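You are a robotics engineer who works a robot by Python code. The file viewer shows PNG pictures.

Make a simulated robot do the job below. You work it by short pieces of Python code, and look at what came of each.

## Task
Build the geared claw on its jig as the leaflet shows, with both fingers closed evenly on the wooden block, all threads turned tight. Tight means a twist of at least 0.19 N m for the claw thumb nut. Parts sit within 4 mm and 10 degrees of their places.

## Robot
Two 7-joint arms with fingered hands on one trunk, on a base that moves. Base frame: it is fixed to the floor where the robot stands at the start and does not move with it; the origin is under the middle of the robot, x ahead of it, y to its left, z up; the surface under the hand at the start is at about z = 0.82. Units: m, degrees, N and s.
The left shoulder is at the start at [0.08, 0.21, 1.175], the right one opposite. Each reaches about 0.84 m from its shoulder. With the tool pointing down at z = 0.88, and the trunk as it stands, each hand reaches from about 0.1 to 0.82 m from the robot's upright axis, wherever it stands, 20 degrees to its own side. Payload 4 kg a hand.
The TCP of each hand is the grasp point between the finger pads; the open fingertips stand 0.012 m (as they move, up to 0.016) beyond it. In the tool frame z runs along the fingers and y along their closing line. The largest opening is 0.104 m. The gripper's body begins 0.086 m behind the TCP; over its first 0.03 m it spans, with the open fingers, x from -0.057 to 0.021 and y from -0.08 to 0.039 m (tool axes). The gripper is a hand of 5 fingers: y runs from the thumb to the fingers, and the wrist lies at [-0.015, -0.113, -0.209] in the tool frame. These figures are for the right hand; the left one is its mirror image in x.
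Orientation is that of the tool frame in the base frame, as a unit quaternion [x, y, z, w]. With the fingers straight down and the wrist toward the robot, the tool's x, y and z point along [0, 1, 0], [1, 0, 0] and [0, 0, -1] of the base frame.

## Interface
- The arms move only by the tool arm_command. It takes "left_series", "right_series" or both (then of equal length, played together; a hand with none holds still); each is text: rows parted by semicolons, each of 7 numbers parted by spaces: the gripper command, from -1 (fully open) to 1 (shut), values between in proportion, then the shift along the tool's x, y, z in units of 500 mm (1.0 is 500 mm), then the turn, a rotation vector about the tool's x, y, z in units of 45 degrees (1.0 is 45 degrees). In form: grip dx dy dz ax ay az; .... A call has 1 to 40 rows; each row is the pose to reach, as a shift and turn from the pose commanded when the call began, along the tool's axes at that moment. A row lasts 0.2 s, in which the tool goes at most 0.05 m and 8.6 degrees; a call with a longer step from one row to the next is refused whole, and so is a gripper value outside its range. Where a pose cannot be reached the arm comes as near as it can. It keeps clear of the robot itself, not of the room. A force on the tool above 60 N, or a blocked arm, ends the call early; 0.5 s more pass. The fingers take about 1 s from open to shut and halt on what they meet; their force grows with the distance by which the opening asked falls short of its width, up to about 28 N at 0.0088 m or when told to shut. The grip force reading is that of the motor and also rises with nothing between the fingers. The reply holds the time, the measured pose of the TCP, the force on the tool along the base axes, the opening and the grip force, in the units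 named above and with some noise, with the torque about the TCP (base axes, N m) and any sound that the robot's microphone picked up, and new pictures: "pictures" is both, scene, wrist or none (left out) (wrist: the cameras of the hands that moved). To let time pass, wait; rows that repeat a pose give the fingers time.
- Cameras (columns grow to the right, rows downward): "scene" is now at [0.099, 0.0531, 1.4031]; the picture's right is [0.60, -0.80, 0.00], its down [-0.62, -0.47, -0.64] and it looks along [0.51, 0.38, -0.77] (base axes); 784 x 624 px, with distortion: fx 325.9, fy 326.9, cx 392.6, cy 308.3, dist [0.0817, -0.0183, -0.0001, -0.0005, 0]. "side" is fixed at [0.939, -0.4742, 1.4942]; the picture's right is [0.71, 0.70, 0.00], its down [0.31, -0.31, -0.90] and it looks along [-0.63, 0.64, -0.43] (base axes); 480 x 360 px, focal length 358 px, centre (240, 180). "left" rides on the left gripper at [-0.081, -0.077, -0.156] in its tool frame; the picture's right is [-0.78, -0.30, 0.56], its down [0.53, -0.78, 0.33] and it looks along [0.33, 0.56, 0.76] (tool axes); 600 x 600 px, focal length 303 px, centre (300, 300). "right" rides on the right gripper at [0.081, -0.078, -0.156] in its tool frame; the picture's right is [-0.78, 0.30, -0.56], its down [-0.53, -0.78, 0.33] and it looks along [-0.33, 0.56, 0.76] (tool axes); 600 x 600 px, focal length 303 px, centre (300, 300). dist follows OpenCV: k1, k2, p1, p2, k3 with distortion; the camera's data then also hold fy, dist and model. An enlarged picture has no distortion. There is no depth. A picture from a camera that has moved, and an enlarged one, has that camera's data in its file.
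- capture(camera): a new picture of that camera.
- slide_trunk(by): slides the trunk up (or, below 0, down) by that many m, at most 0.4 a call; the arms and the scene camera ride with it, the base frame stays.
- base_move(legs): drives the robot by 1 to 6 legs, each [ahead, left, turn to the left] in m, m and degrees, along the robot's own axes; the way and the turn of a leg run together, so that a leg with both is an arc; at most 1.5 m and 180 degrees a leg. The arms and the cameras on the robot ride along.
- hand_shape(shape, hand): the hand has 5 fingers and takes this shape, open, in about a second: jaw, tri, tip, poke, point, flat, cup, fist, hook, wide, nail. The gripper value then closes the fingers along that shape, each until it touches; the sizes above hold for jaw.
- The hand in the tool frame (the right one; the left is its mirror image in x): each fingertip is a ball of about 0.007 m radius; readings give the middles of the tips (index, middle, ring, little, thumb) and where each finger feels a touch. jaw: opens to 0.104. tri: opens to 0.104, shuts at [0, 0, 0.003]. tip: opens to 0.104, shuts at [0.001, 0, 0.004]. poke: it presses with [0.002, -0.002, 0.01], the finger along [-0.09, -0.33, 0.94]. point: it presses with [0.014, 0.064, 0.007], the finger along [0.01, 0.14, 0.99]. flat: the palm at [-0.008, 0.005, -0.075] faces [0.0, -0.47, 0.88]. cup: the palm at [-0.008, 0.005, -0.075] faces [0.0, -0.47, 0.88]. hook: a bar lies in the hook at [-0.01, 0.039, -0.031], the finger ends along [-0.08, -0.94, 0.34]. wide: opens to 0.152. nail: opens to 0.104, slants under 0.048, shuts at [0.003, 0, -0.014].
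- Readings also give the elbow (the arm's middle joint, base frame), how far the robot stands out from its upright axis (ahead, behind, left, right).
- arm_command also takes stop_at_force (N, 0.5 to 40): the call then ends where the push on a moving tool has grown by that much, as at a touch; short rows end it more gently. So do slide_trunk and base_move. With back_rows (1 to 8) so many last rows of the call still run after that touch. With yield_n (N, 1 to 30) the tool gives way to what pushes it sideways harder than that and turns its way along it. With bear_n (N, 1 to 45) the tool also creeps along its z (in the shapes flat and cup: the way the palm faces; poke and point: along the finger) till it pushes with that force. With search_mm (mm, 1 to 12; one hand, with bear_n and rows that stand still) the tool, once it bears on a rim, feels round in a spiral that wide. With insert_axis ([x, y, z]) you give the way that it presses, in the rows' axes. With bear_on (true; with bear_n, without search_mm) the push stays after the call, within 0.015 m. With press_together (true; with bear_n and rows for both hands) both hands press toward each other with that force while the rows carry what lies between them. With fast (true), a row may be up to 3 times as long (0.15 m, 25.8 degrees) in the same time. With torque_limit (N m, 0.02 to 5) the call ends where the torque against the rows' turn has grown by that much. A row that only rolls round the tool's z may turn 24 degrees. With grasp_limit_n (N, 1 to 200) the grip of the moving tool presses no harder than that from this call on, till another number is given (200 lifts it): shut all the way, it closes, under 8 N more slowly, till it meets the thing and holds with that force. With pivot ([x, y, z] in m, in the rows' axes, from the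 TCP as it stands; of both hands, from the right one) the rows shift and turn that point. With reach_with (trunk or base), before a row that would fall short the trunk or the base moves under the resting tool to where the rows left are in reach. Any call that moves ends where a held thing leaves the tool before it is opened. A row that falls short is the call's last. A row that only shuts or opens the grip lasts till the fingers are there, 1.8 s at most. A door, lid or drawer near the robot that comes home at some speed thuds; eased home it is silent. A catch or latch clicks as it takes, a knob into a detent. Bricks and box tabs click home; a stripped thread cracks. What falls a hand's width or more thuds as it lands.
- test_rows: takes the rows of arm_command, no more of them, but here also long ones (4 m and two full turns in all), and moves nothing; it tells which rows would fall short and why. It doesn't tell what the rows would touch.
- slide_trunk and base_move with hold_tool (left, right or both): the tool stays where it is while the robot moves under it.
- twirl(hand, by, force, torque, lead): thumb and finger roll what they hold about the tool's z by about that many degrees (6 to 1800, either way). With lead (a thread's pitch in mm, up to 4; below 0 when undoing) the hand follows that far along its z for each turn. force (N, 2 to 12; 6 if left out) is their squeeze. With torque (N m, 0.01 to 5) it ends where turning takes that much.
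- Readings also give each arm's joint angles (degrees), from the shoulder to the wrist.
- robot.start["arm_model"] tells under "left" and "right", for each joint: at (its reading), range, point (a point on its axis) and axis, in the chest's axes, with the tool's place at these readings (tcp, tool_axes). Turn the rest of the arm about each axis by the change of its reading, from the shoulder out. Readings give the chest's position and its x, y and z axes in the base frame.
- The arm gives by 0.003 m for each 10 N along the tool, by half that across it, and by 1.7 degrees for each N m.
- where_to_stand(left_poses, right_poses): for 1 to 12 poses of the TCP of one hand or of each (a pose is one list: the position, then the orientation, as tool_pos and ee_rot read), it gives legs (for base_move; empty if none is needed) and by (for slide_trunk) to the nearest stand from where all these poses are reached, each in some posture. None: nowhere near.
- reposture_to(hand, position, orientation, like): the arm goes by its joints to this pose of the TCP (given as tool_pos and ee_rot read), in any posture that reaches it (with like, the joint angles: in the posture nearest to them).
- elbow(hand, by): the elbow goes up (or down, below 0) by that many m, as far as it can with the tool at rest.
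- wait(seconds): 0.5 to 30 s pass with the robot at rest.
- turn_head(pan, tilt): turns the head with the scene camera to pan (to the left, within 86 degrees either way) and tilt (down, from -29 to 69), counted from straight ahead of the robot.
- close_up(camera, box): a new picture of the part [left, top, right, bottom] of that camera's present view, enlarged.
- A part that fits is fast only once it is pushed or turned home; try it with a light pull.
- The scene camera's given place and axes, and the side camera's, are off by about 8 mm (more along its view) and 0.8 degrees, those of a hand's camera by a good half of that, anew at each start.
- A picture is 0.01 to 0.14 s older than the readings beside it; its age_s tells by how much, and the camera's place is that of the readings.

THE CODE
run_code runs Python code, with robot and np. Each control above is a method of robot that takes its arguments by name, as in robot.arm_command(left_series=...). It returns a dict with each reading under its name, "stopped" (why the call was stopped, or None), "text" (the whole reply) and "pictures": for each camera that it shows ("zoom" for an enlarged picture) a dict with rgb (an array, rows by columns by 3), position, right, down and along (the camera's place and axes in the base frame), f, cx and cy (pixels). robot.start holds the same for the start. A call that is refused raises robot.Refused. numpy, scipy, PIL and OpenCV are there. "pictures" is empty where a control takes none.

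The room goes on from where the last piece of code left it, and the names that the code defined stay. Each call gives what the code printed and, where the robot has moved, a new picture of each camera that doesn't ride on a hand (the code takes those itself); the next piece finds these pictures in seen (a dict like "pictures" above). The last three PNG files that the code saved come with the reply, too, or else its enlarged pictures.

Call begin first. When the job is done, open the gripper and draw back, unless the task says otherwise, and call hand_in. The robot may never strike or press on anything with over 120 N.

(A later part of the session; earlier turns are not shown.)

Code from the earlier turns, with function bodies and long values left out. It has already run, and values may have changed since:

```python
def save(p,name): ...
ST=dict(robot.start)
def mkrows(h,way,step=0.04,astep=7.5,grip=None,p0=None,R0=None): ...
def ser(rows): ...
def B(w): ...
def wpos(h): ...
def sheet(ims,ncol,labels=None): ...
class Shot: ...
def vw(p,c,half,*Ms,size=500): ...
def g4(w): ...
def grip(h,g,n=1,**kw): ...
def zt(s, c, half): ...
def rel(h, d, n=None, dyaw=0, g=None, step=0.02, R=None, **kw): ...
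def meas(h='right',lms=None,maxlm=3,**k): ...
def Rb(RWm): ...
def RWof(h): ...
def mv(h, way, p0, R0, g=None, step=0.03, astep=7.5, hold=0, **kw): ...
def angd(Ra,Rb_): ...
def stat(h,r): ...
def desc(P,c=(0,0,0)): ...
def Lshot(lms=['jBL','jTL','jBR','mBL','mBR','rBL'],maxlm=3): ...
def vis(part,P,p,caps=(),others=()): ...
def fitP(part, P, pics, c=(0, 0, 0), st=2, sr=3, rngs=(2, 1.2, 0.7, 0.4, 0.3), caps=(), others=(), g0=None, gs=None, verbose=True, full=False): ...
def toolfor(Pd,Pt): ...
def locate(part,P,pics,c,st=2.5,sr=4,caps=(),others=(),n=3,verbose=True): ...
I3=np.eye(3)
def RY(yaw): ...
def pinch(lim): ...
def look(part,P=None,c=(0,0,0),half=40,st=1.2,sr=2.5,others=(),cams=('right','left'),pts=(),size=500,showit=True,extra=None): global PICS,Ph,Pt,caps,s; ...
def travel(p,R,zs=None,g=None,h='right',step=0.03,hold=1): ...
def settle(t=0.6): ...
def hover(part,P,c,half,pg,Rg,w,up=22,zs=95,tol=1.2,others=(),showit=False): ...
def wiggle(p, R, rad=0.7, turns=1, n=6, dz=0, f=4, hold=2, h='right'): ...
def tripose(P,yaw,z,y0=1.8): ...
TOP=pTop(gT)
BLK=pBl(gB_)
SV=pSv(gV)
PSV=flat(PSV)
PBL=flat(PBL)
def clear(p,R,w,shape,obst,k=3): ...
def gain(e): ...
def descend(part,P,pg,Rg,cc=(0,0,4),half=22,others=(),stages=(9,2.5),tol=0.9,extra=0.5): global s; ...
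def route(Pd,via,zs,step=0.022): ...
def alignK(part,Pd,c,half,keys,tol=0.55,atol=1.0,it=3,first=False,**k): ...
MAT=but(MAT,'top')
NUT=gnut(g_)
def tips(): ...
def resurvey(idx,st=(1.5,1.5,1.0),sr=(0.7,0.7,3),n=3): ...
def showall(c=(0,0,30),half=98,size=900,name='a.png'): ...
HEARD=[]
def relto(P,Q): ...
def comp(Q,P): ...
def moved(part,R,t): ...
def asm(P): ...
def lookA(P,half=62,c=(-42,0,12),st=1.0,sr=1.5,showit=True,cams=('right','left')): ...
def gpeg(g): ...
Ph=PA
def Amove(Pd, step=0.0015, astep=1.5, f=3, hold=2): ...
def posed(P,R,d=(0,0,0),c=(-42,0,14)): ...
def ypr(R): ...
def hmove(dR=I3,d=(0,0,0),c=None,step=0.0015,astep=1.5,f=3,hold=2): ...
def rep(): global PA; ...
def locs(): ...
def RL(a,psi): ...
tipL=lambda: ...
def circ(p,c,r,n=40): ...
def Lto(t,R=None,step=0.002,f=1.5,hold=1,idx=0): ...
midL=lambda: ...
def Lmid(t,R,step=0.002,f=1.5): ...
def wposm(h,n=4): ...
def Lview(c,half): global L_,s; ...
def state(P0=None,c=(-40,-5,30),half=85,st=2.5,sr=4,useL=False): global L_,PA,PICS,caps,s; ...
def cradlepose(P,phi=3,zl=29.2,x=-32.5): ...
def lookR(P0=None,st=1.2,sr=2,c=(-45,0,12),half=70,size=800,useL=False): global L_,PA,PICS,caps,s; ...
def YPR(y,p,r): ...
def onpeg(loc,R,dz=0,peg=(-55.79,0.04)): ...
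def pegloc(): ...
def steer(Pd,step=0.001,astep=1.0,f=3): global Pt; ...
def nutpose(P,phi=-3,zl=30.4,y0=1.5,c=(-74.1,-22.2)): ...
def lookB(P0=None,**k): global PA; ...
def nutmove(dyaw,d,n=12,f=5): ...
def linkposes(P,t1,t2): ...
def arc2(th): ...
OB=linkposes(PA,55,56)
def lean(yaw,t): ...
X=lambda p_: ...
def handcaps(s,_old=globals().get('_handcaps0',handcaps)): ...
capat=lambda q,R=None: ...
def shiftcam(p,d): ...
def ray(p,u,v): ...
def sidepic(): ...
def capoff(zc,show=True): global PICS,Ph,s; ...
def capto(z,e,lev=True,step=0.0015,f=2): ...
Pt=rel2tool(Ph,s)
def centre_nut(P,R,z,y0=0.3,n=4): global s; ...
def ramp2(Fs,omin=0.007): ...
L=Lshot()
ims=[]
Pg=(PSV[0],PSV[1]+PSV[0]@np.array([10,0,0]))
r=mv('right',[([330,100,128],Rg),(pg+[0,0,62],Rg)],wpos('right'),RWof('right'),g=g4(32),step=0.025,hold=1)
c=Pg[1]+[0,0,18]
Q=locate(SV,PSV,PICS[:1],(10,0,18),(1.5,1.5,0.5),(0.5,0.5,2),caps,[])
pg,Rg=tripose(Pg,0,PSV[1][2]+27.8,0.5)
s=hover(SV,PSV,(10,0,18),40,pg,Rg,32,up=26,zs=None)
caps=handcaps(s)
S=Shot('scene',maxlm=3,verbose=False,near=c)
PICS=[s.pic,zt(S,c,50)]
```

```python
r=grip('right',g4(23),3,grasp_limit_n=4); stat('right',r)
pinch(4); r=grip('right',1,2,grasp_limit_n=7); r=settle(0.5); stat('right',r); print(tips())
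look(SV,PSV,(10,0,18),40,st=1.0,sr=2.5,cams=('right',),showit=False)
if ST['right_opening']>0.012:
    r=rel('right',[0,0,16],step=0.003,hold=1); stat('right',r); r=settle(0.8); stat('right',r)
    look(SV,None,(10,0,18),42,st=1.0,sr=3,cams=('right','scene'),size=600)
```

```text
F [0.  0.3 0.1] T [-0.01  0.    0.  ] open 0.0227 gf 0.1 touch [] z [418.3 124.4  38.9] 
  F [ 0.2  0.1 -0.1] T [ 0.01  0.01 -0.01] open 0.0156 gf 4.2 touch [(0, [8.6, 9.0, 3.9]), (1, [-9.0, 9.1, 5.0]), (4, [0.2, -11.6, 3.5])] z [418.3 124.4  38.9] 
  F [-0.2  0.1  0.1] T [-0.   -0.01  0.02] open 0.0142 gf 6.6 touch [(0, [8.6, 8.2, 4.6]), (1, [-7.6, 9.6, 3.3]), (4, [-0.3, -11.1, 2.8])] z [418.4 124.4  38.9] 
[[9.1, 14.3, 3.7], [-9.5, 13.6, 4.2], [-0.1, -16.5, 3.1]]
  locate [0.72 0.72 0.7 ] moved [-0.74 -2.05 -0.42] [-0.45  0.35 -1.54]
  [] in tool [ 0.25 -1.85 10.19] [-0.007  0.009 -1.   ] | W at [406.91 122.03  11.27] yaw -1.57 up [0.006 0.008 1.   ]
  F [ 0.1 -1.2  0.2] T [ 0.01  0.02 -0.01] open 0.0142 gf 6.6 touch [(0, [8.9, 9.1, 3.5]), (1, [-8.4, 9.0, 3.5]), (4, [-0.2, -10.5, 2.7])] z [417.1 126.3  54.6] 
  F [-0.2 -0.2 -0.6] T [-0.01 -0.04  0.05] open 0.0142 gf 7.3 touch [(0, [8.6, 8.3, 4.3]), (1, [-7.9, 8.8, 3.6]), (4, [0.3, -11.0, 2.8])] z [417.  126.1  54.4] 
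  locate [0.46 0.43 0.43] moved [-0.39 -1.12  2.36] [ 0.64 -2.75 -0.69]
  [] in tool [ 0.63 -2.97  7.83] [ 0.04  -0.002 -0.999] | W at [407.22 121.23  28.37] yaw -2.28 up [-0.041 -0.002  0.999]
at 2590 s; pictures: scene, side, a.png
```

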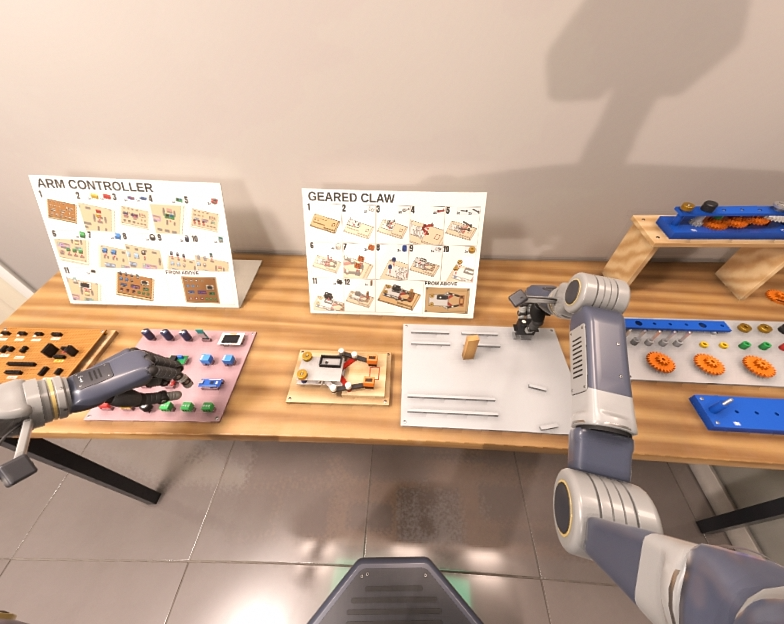

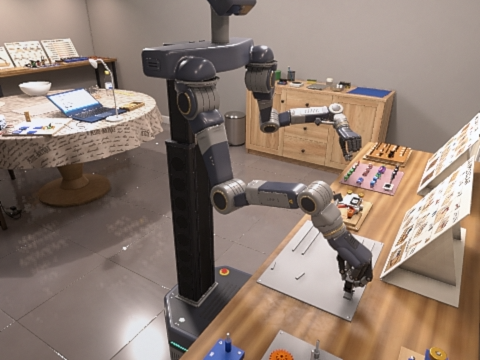

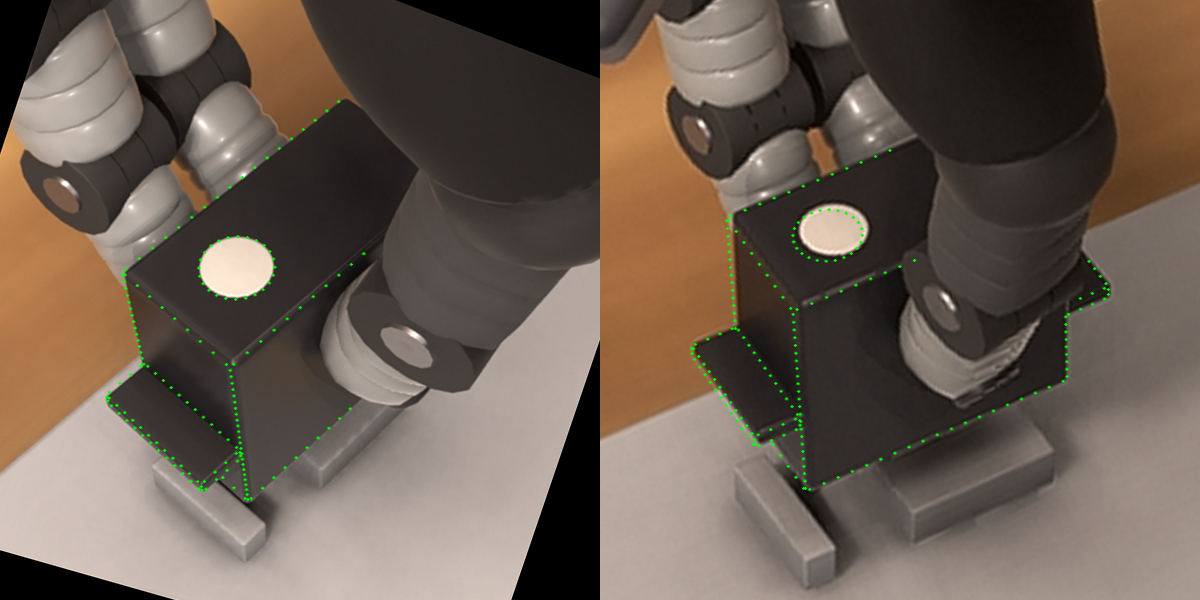

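```python
r=rel('right',[-8,-6,58],step=0.012,hold=1); stat('right',r); settle(0.5)
Pt0=Pt
look(SV,None,(10,0,18),42,st=1.5,sr=3,cams=('right',),showit=False)
def svtarget(dz=0):
    P=OB[15][1]; return (P[0],P[1]+P[0]@np.array([-32.1,14.75,2.71+dz]))
Pd=svtarget(32); print(desc(Pd))
route(Pd,[(330,108,115),(150,50,115)],112)
look(SV,None,(10,0,18),42,st=1.5,sr=3,cams=('right','left'),others=OB,size=700)
```

```text
F [1.1 0.2 0.2] T [0.   0.01 0.02] open 0.0142 gf 6.9 touch [(0, [8.7, 8.7, 4.1]), (1, [-8.2, 8.7, 3.5]), (4, [0.2, -11.2, 2.3])] z [410.8 118.6 114.4] 
  locate [0.73 0.73 0.7 ] moved [ 0.43  1.07 -2.43] [-0.8   2.48  1.67]
  [] in tool [ 0.2  -1.9  10.26] [-0.003  0.012 -1.   ] | W at [398.93 117.54  85.89] yaw -0.47 up [0.002 0.012 1.   ]
at [-31.5   13.3   68.55] yaw -0.72 up [-0.    -0.012  1.   ]
  F [-0.8 -0.4 -0.8] T [-0.   -0.01 -0.02] open 0.0143 gf 7.0 touch [(0, [8.8, 9.4, 3.7]), (1, [-7.6, 8.3, 3.3]), (4, [-0.8, -11.0, 3.3])] z [-19.1  16.6 113.5] 
  F [ 1.  -0.5  0.6] T [-0.01 -0.02  0.01] open 0.0131 gf 7.3 touch [(0, [8.4, 10.7, 4.3]), (1, [-8.9, 8.8, 4.0]), (4, [-0.2, -10.9, 2.4])] z [-22.   16.6  97.8] 
  locate [0.63 0.63 0.63] moved [ 0.04  0.37 -1.23] [-2.    0.71 -1.76]
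  ['jBL', 'jTL', 'jBR'] in tool [ 0.17 -1.55 11.49] [-0.015  0.046 -0.999] | W at [-31.95  14.94  68.81] yaw -2.78 up [0.013 0.025 1.   ]
at 2599 s; pictures: scene, side, a.png
```

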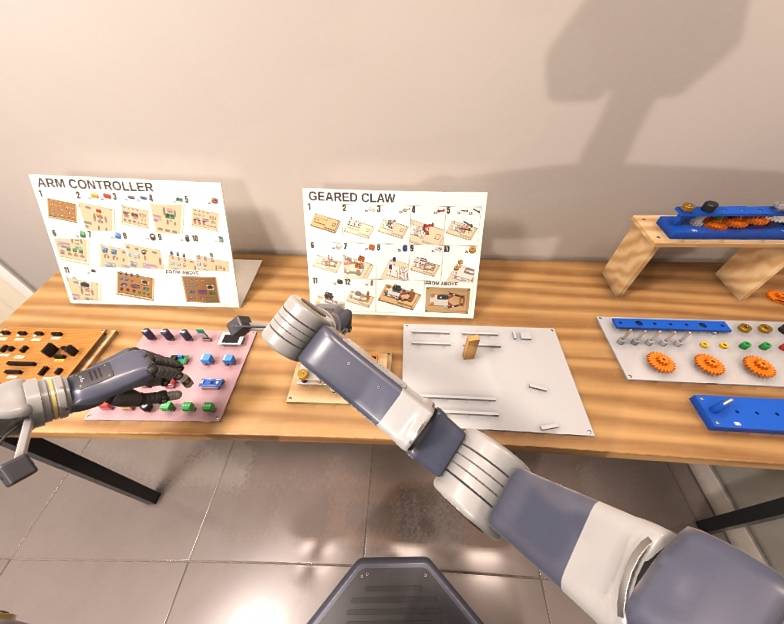

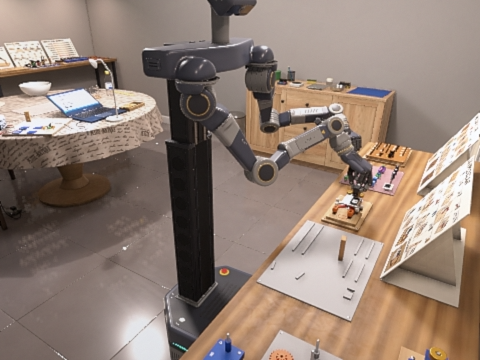

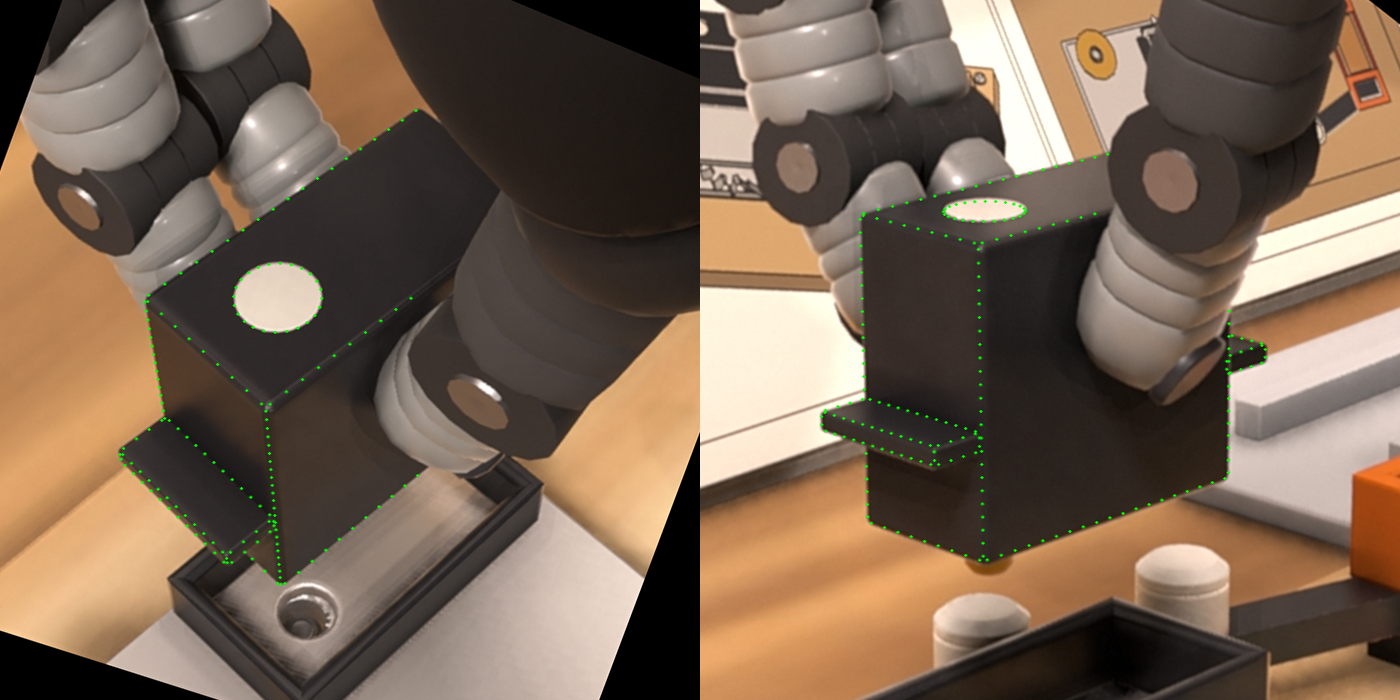

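```python
PICS=[zt(s,[-35,5,38],58),zt(Lshot(),[-35,5,38],58)]
Q=fitP(TOP,OB[15][1],PICS,(-22,14,8),(0.8,0.8,0.3),(0.4,0.4,1.5),(1.2,0.8,0.5,0.35),caps,OB[16:]+[(SV,Ph)]); print(desc(Q)); OB[15]=(TOP,Q)
save(sheet([vw(p_,[-25,12,42],34,vis(TOP,Q,p_,caps,OB[16:]+[(SV,Ph)]),size=700) for p_ in PICS],2),'b.png')
Pd=svtarget(13.5); print(desc(Pd))
p,R=toolfor(Pd,Pt)
r=mv('right',[(np.r_[p[:2],s.p[2]-3],R),(p,R)],s.p,s.Rt,step=0.003,astep=3,hold=2,stop_at_force=2.5); stat('right',r); settle(0.6)
KS=[(-10,0,0),(30,0,0)]
e=alignK(SV,Pd,(10,0,18),42,KS,tol=0.45,atol=0.8,it=3,first=True,st=1.0,sr=2,others=OB,size=700)
```

```text
fitP [-0.2  -0.3  -0.01 -0.18 -0.1  -0.34]  score [0.59 0.53] [313, 401]
at [ 0.15 -1.9  33.75] yaw -1.06 up [-0.002 -0.008  1.   ]
at [-31.7   13.3   50.01] yaw -1.06 up [-0.002 -0.008  1.   ]
  F [-0.  -0.1 -0.5] T [0.   0.   0.02] open 0.0131 gf 7.3 touch [(0, [9.5, 8.6, 4.1]), (1, [-8.2, 9.9, 4.9]), (4, [0.0, -11.0, 3.4])] z [-21.8  14.4  78.5] 
  locate [0.63 0.63 0.63] moved [ 0.18 -0.02  0.06] [-0.2   0.09  1.52]
  ['jBL', 'jTL', 'jBR'] in tool [-0.01 -1.57 11.44] [-0.017  0.05  -0.999] | W at [-31.43  12.37  49.76] yaw 0.49 up [ 0.001 -0.007  1.   ]
  align err [[0.27, -1.2, -0.22], [0.27, -0.13, -0.34]] [ 0.1  -0.17 -1.55]
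  locate [0.64 0.64 0.64] moved [-0.03 -0.03  0.03] [-0.07  0.05  0.06]
  ['jBL', 'jTL', 'jBR'] in tool [ 0.01 -1.6  11.4 ] [-0.018  0.051 -0.999] | W at [-32.61  12.74  49.82] yaw -0.96 up [-0.    -0.005  1.   ]
  align err [[-0.9, -0.58, -0.17], [-0.9, -0.51, -0.26]] [ 0.18 -0.13 -0.1 ]
  locate [0.63 0.63 0.63] moved [ 0.11 -0.01  0.  ] [ 0.09 -0.29 -0.13]
  ['jBL', 'jTL', 'jBR'] in tool [-0.09 -1.61 11.4 ] [-0.013  0.049 -0.999] | W at [-31.25  13.07  49.61] yaw -1.08 up [-0.005 -0.013  1.   ]
  align err [[0.46, -0.23, -0.43], [0.46, -0.25, -0.32]] [-0.28  0.17  0.02]
  locate [0.63 0.63 0.63] moved [ 0.51 -0.29  0.16] [ 0.73 -1.25 -0.09]
  ['jBL', 'jTL', 'jBR'] in tool [-0.61 -1.89 11.24] [ 0.009  0.036 -0.999] | W at [-30.4   13.39  49.66] yaw -1.18 up [-0.029 -0.017  0.999]
  align err [[1.3, 0.11, -0.62], [1.29, 0.03, 0.45]] [-0.47  1.54  0.11]
at 2607 s; pictures: scene, side, b.png, a.png
```

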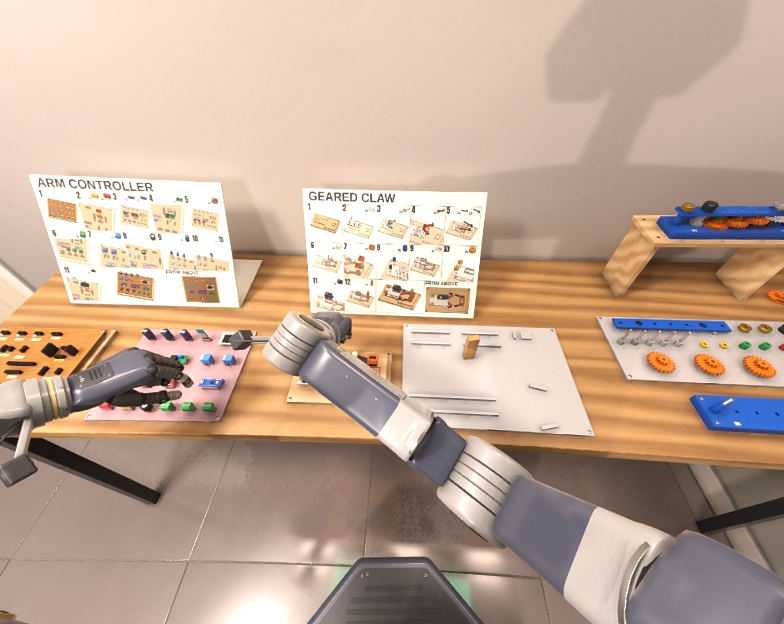

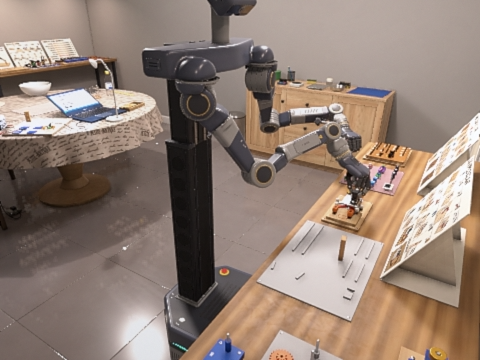

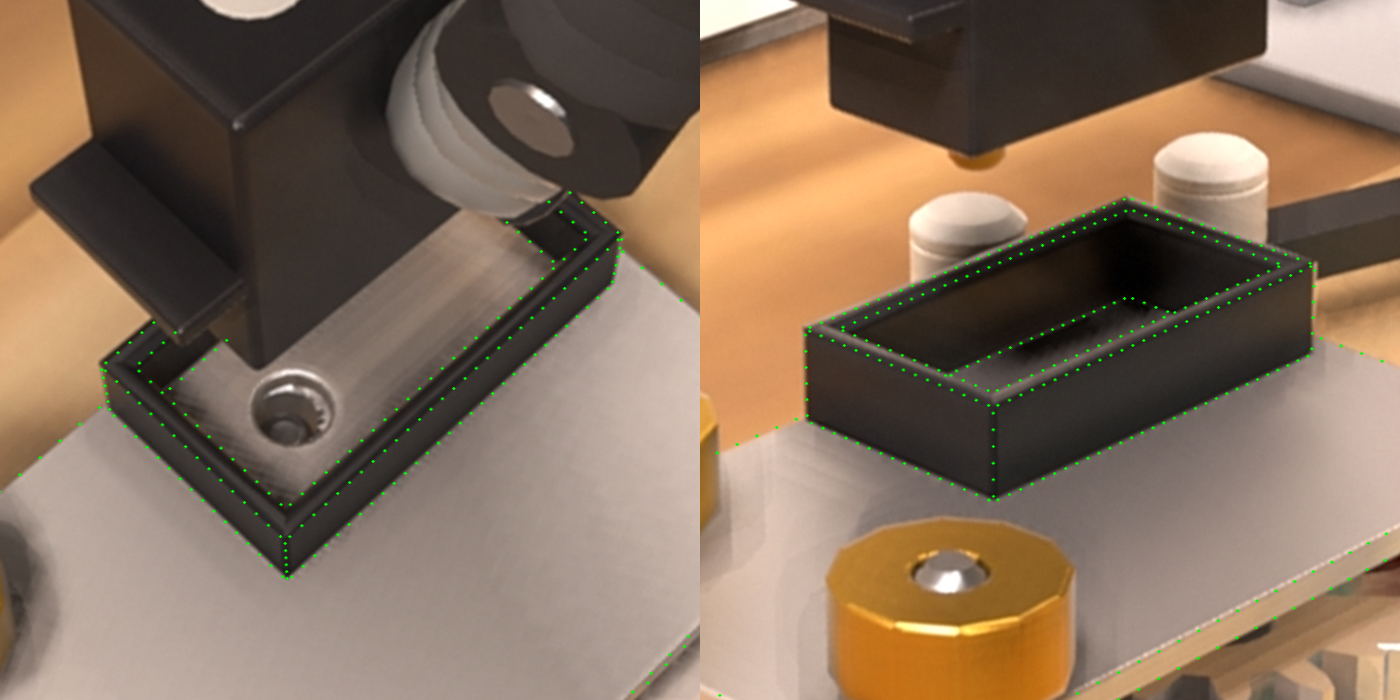

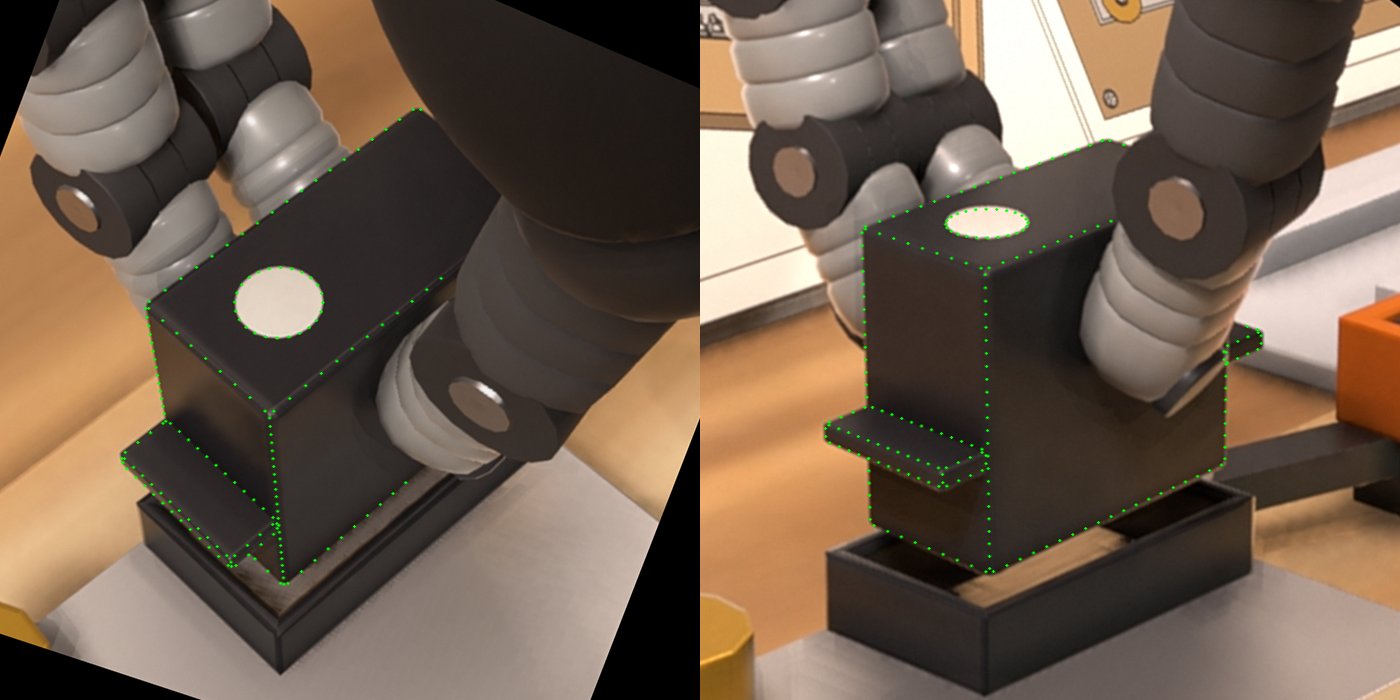

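```python
Pd=svtarget(12.0)
e=alignK(SV,Pd,(10,0,18),42,KS,tol=0.6,atol=1.2,it=2,first=True,st=1.0,sr=2,others=OB,showit=False)
if np.linalg.norm(e[:,:2],axis=1).max()<1.0:
    m=e.mean(0); p=s.p+np.r_[-0.7*m[:2],-m[2]-2.8]
    r=wiggle(p,s.Rt,rad=0.5,turns=1,n=6,dz=2.0,f=3); settle(0.6)
look(SV,None,(10,0,18),42,st=1.2,sr=2.5,others=OB,size=700); print((Ph[1]-svtarget()[1]).round(2))
```

```text
locate [0.64 0.64 0.64] moved [ 0.01  0.01 -0.01] [-0.03 -0.02  0.  ]
  ['jBL', 'jTL', 'jBR'] in tool [-0.61 -1.88 11.24] [ 0.009  0.037 -0.999] | W at [-30.39  13.4   49.65] yaw -1.18 up [-0.029 -0.016  0.999]
  align err [[1.31, 0.1, 0.87], [1.29, 0.02, 1.95]] [-0.45  1.55  0.11]
  locate [0.62 0.62 0.62] moved [-0.19 -0.18 -0.18] [-0.76  2.63  1.29]
  ['jBL', 'jTL', 'jBR'] in tool [-0.42 -2.07 11.42] [-0.037  0.051 -0.998] | W at [-32.8   12.41  49.9 ] yaw 0.11 up [0.046 0.002 0.999]
  align err [[-1.09, -1.1, 1.86], [-1.12, -0.29, -0.06]] [ 0.55 -2.77 -1.18]
  locate [0.63 0.63 0.63] moved [-0.31 -0.15  0.  ] [ 3.15 -0.76 -2.26]
  ['jBL', 'jTL', 'jBR'] in tool [-0.12 -2.23 11.39] [-0.023 -0.004 -1.   ] | W at [-32.47  14.48  48.39] yaw -3.15 up [-0.013 -0.064  0.998]
  align err [[-0.76, 1.53, -0.2], [-0.81, 0.07, 0.09]] [-3.18  0.53  2.07]
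  locate [0.63 0.63 0.63] moved [-0.01 -0.01  0.01] [-0.   -0.01 -0.04]
  ['jBL', 'jTL', 'jBR'] in tool [-0.11 -2.23 11.39] [-0.023 -0.004 -1.   ] | W at [-32.47  14.48  48.4 ] yaw -3.19 up [-0.013 -0.064  0.998]
[-0.8   1.06 11.88]
at 2610 s; pictures: scene, side, a.png
```

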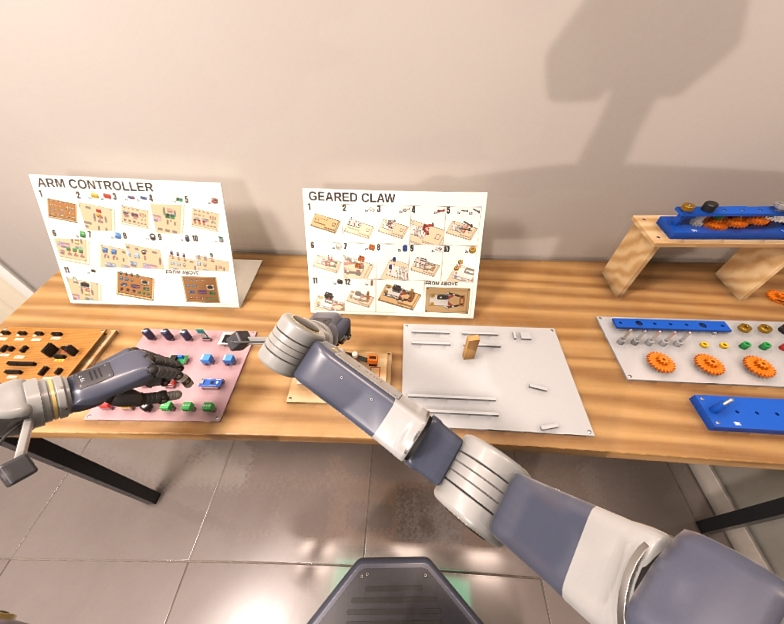

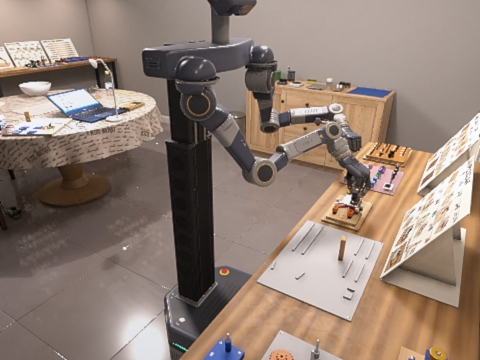

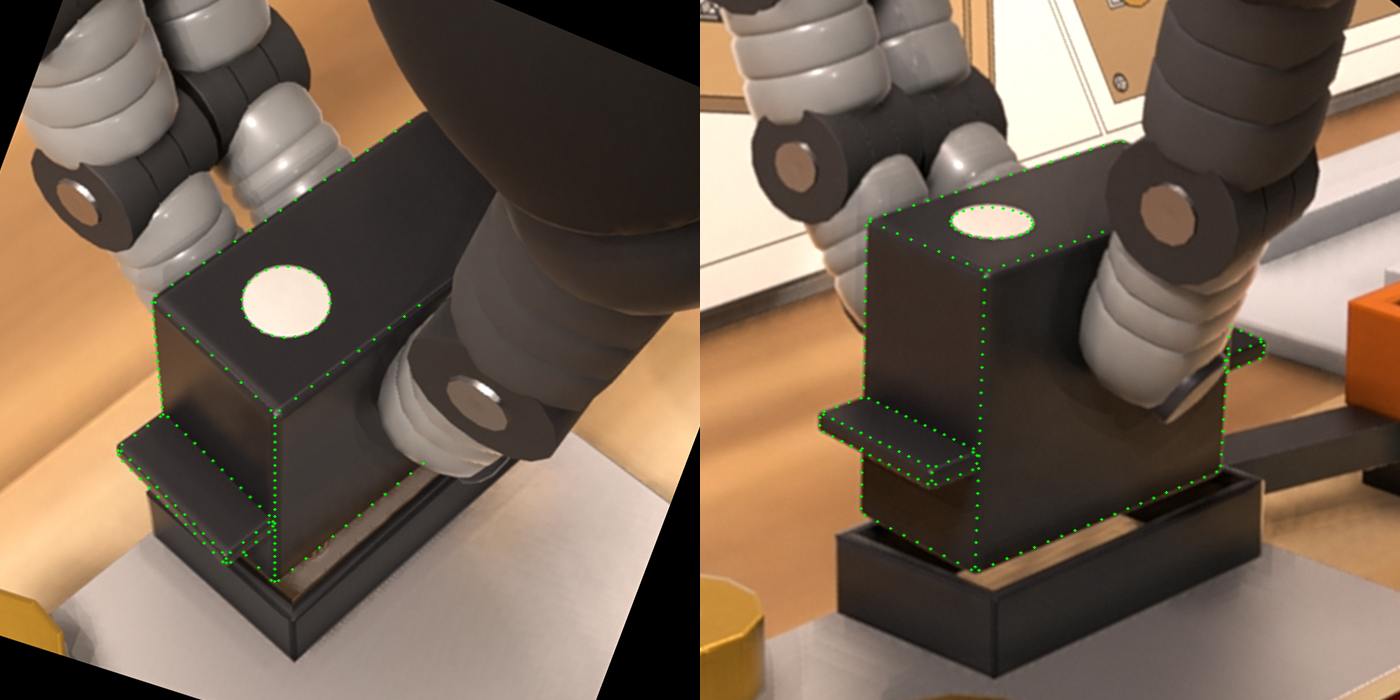

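```python
r=settle(0.5); stat('right',r); print(tips())
for i in range(3):
    p,R=toolfor(svtarget(11.5),Pt); e=np.array([(Ph[0]@np.array(q,float)+Ph[1])-(Pd[0]@np.array(q,float)+Pd[1]) for q in KS]); m=e.mean(0)
    p[:2]+=m[:2]-gain(m)
    r=mv('right',[(p+[0,0,1.2],R),(p+[0,0,1.2],R),(p,R)],s.p,s.Rt,step=0.002,astep=2,hold=2); r=settle(0.6); stat('right',r)
    look(SV,None,(10,0,18),42,st=1.0,sr=2.5,others=OB,showit=False)
    e=np.array([(Ph[0]@np.array(q,float)+Ph[1])-(Pd[0]@np.array(q,float)+Pd[1]) for q in KS]); print(e.round(2),angd(Pd[0],Ph[0]).round(2))
    if np.linalg.norm(e[:,:2],axis=1).max()<0.9: break
if np.linalg.norm(e[:,:2],axis=1).max()<1.2:
    m=e.mean(0); p=s.p+np.r_[-0.7*m[:2],-m[2]-2.6]
    r=wiggle(p,s.Rt,rad=0.6,turns=1,n=6,dz=2.0,f=3); settle(0.6)
look(SV,None,(10,0,18),42,st=1.2,sr=2.5,others=OB,size=700); print((Ph[1]-svtarget()[1]).round(2))
```

```text
F [ 0.1 -0.1 -0.6] T [ 0.    0.02 -0.03] open 0.0141 gf 7.2 touch [(0, [7.7, 9.5, 4.5]), (1, [-8.9, 7.9, 4.4]), (4, [-1.0, -12.2, 3.0])] z [-22.6  14.2  77.4] 
[[7.7, 14.0, 3.9], [-9.4, 13.8, 4.8], [-1.5, -16.8, 2.9]]
  F [-0.3  0.1 -0.7] T [0.02 0.01 0.01] open 0.0141 gf 7.2 touch [(0, [8.3, 8.6, 3.8]), (1, [-8.6, 7.9, 4.2]), (4, [-0.9, -10.5, 2.7])] z [-22.5  16.6  76.3] 
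  locate [0.63 0.63 0.63] moved [0.25 0.33 0.15] [-0.42 -0.1   1.88]
  ['jBL', 'jTL', 'jBR'] in tool [-0.37 -1.91 11.25] [-0.022  0.003 -1.   ] | W at [-31.54  13.99  48.01] yaw 0.58 up [-0.01  -0.006  1.   ]
[[ 0.16  0.39 -0.59]
 [ 0.16  1.53 -0.26]] [ 0.16  0.46 -1.64]
  F [ 0.2 -0.1 -0.4] T [ 0.01 -0.03  0.01] open 0.0134 gf 6.9 touch [(0, [8.9, 8.5, 4.0]), (1, [-9.7, 8.8, 5.2]), (4, [-0.3, -11.2, 2.5])] z [-23.1  15.4  77.2] 
  locate [0.62 0.61 0.61] moved [-0.11  0.49 -0.18] [-0.67 -0.53  0.35]
  ['jBL', 'jTL', 'jBR'] in tool [-0.25 -1.42 11.43] [-0.012  0.014 -1.   ] | W at [-31.71  13.48  48.01] yaw -0.57 up [-0.011  0.01   1.   ]
[[-0.01  0.08 -0.59]
 [-0.01  0.43 -0.24]] [ 1.04  0.48 -0.48]
  F [-0.1  0.2 -0.4] T [0.01 0.02 0.05] open 0.0134 gf 7.0 touch [(0, [9.4, 8.4, 4.1]), (1, [-8.2, 8.8, 3.4]), (4, [-0.2, -12.1, 2.6])] z [-21.7  15.7  73.1] 
  locate [0.61 0.6  0.6 ] moved [-0.15  0.01  0.14] [-1.48  1.28 -1.01]
  ['jBL', 'jTL', 'jBR'] in tool [-0.1  -1.41 11.29] [-0.034  0.041 -0.999] | W at [-31.6   13.17  43.6 ] yaw -1.57 up [0.011 0.033 0.999]
[ 0.08 -0.25  7.08]
at 2618 s; pictures: scene, side, a.png
```

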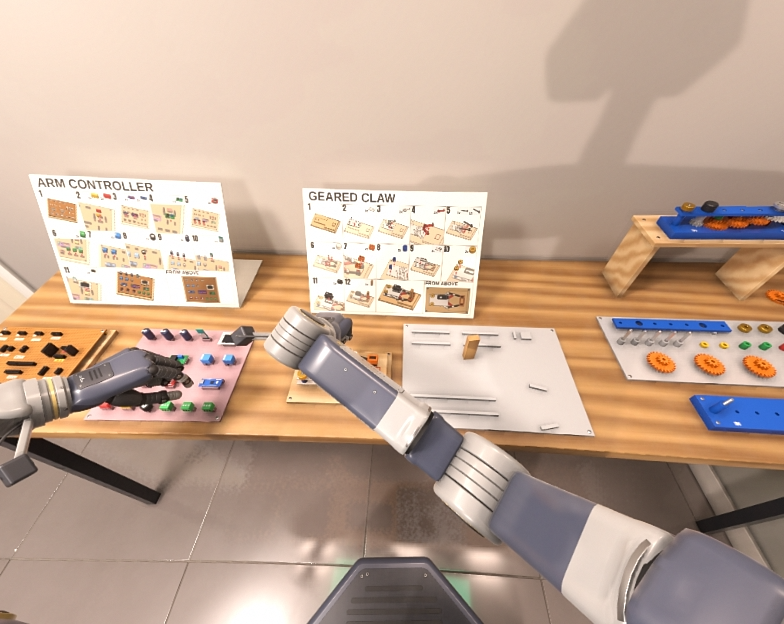

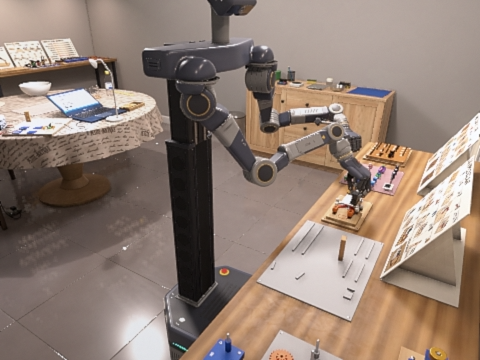

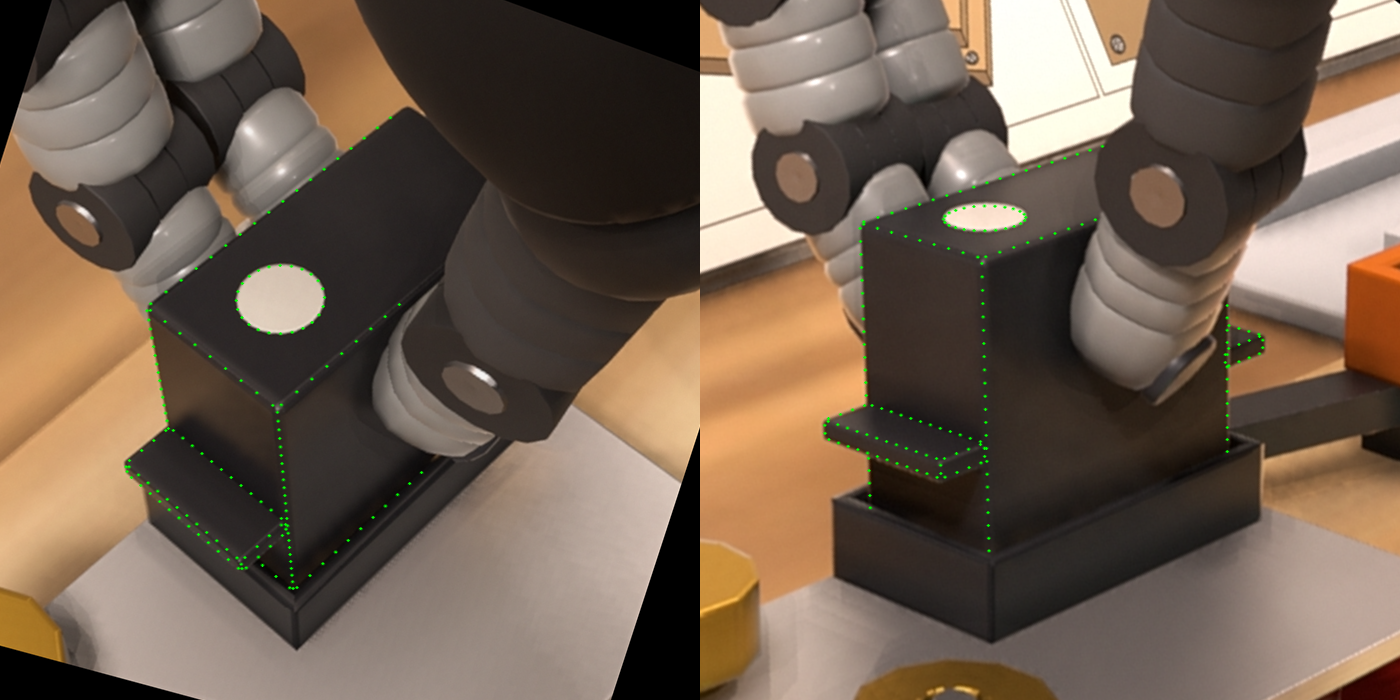

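```python
r=wiggle(s.p+[0,0.3,-2.0],s.Rt,rad=0.5,turns=2,n=6,dz=5.8,f=3); r=settle(0.6); stat('right',r)
look(SV,None,(10,0,18),42,st=1.5,sr=2.5,others=OB,size=700); print((Ph[1]-svtarget()[1]).round(2),HEARD)
```

```text
F [-0.1 -0.4  1.5] T [0.01 0.04 0.01] open 0.0133 gf 7.2 touch [(0, [8.3, 9.3, 3.7]), (1, [-9.0, 9.2, 4.1]), (4, [-1.1, -11.2, 2.9])] z [-21.6  15.4  66.7] 
  F [-0.1  0.4  1.7] T [ 0.03 -0.03  0.  ] open 0.0133 gf 6.7 touch [(0, [8.8, 8.6, 4.4]), (1, [-8.6, 8.8, 4.4]), (4, [-0.5, -11.0, 3.1])] z [-21.6  15.4  66.7] 
  locate [0.64 0.64 0.63] moved [ 0.22 -0.13  0.29] [ 0.45 -0.13  0.71]
  ['jBL', 'jTL', 'jBR'] in tool [-0.32 -1.53 11.  ] [-0.032  0.033 -0.999] | W at [-31.88  13.24  37.48] yaw -0.85 up [0.009 0.026 1.   ]
[-0.21 -0.17  0.96] []
at 2623 s; pictures: scene, side, a.png
```

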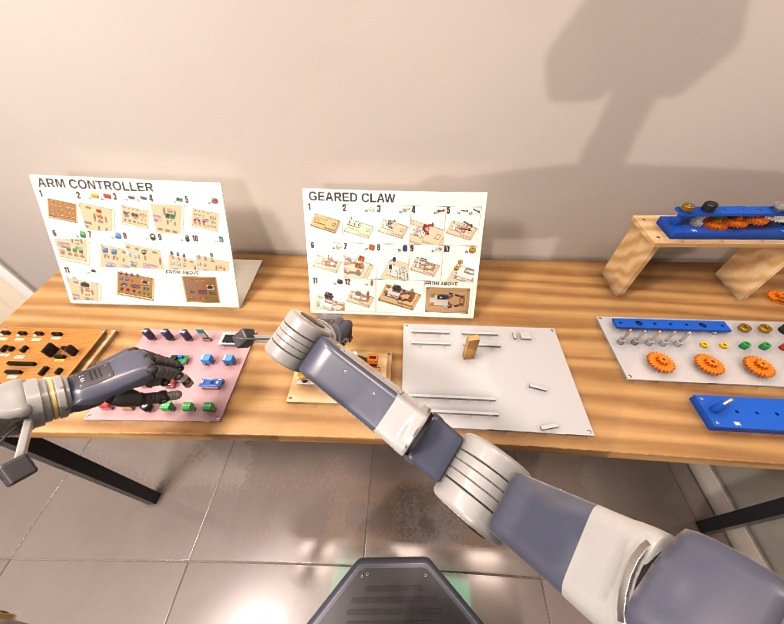

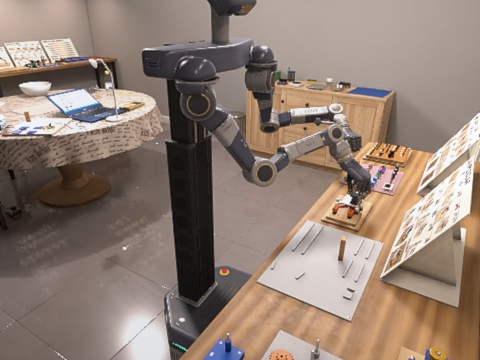

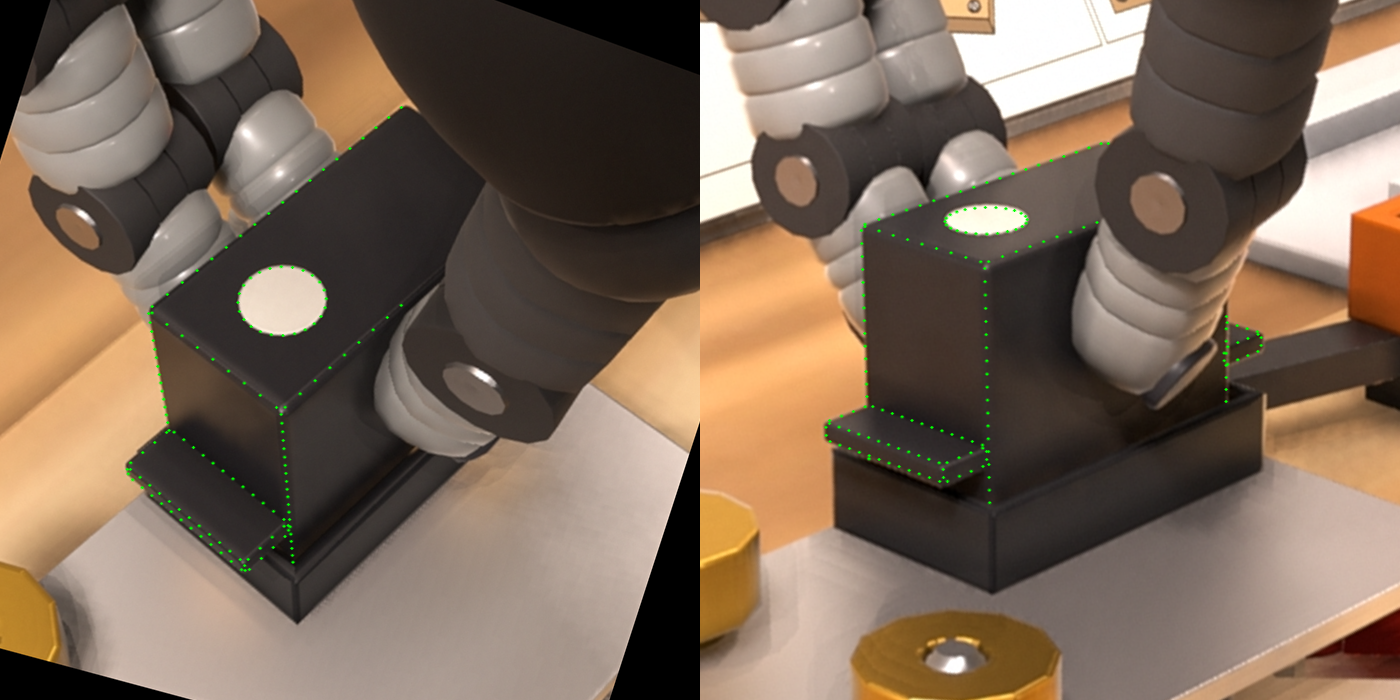

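```python
r=wiggle(s.p+[0,-0.2,-0.4],s.Rt,rad=0.6,turns=1,n=6,dz=1.3,f=3.5); r=settle(0.6); stat('right',r)
look(SV,(Ph[0],Ph[1]-[0,0,0.5]),(10,0,18),42,st=1.0,sr=2,others=OB,showit=False); print((Ph[1]-svtarget()[1]).round(2),HEARD)
r=grip('right',g4(32),4); stat('right',r); r=rel('right',[0,0,30],step=0.006,hold=1); stat('right',r); settle(0.6)
PS=look(SV,Ph,(10,0,18),42,st=1.0,sr=2,others=OB,size=700); print((Ph[1]-svtarget()[1]).round(2),HEARD)
```

```text
>>> heard snap at 2625.4
  F [-1.2  0.   3.5] T [ 0.01 -0.01 -0.02] open 0.0135 gf 6.7 touch [(0, [7.7, 9.2, 3.8]), (1, [-8.1, 8.4, 3.6]), (4, [-1.0, -10.7, 3.1])] z [-21.3  15.6  66.2]  heard=snap
  F [-0.9  0.1  3.2] T [ 0.01 -0.    0.  ] open 0.0135 gf 6.8 touch [(0, [8.0, 9.0, 4.6]), (1, [-8.9, 9.1, 3.9]), (4, [-1.1, -10.9, 2.8])] z [-21.3  15.6  66.2] 
  locate [0.62 0.62 0.62] moved [0.33 0.08 0.35] [0.48 0.02 0.07]
  ['jBL', 'jTL', 'jBR'] in tool [-0.3  -1.71 10.7 ] [-0.03   0.025 -0.999] | W at [-31.56  13.46  37.33] yaw -0.78 up [0.009 0.017 1.   ]
[0.12 0.05 0.82] [(2625.4, 'snap')]
  F [-0.2  0.   0. ] T [ 0.    0.   -0.03] open 0.0312 gf 0.0 touch [] z [-21.4  15.6  66.8] 
  F [-0.  -0.1  0.4] T [ 0.    0.   -0.03] open 0.0312 gf 0.1 touch [] z [-21.7  17.4  92.2] 
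  locate [0.66 0.66 0.66] moved [-0.12 -0.13  0.02] [ 0.25 -0.1  -0.1 ]
  ['jBL', 'jTL', 'jBR'] in tool [ 0.42 -2.24 38.06] [-0.032  0.02  -0.999] | W at [-31.65  13.43  37.34] yaw -0.87 up [0.008 0.013 1.   ]
[0.03 0.01 0.82] [(2625.4, 'snap')]
at 2631 s; pictures: scene, side, a.png
```

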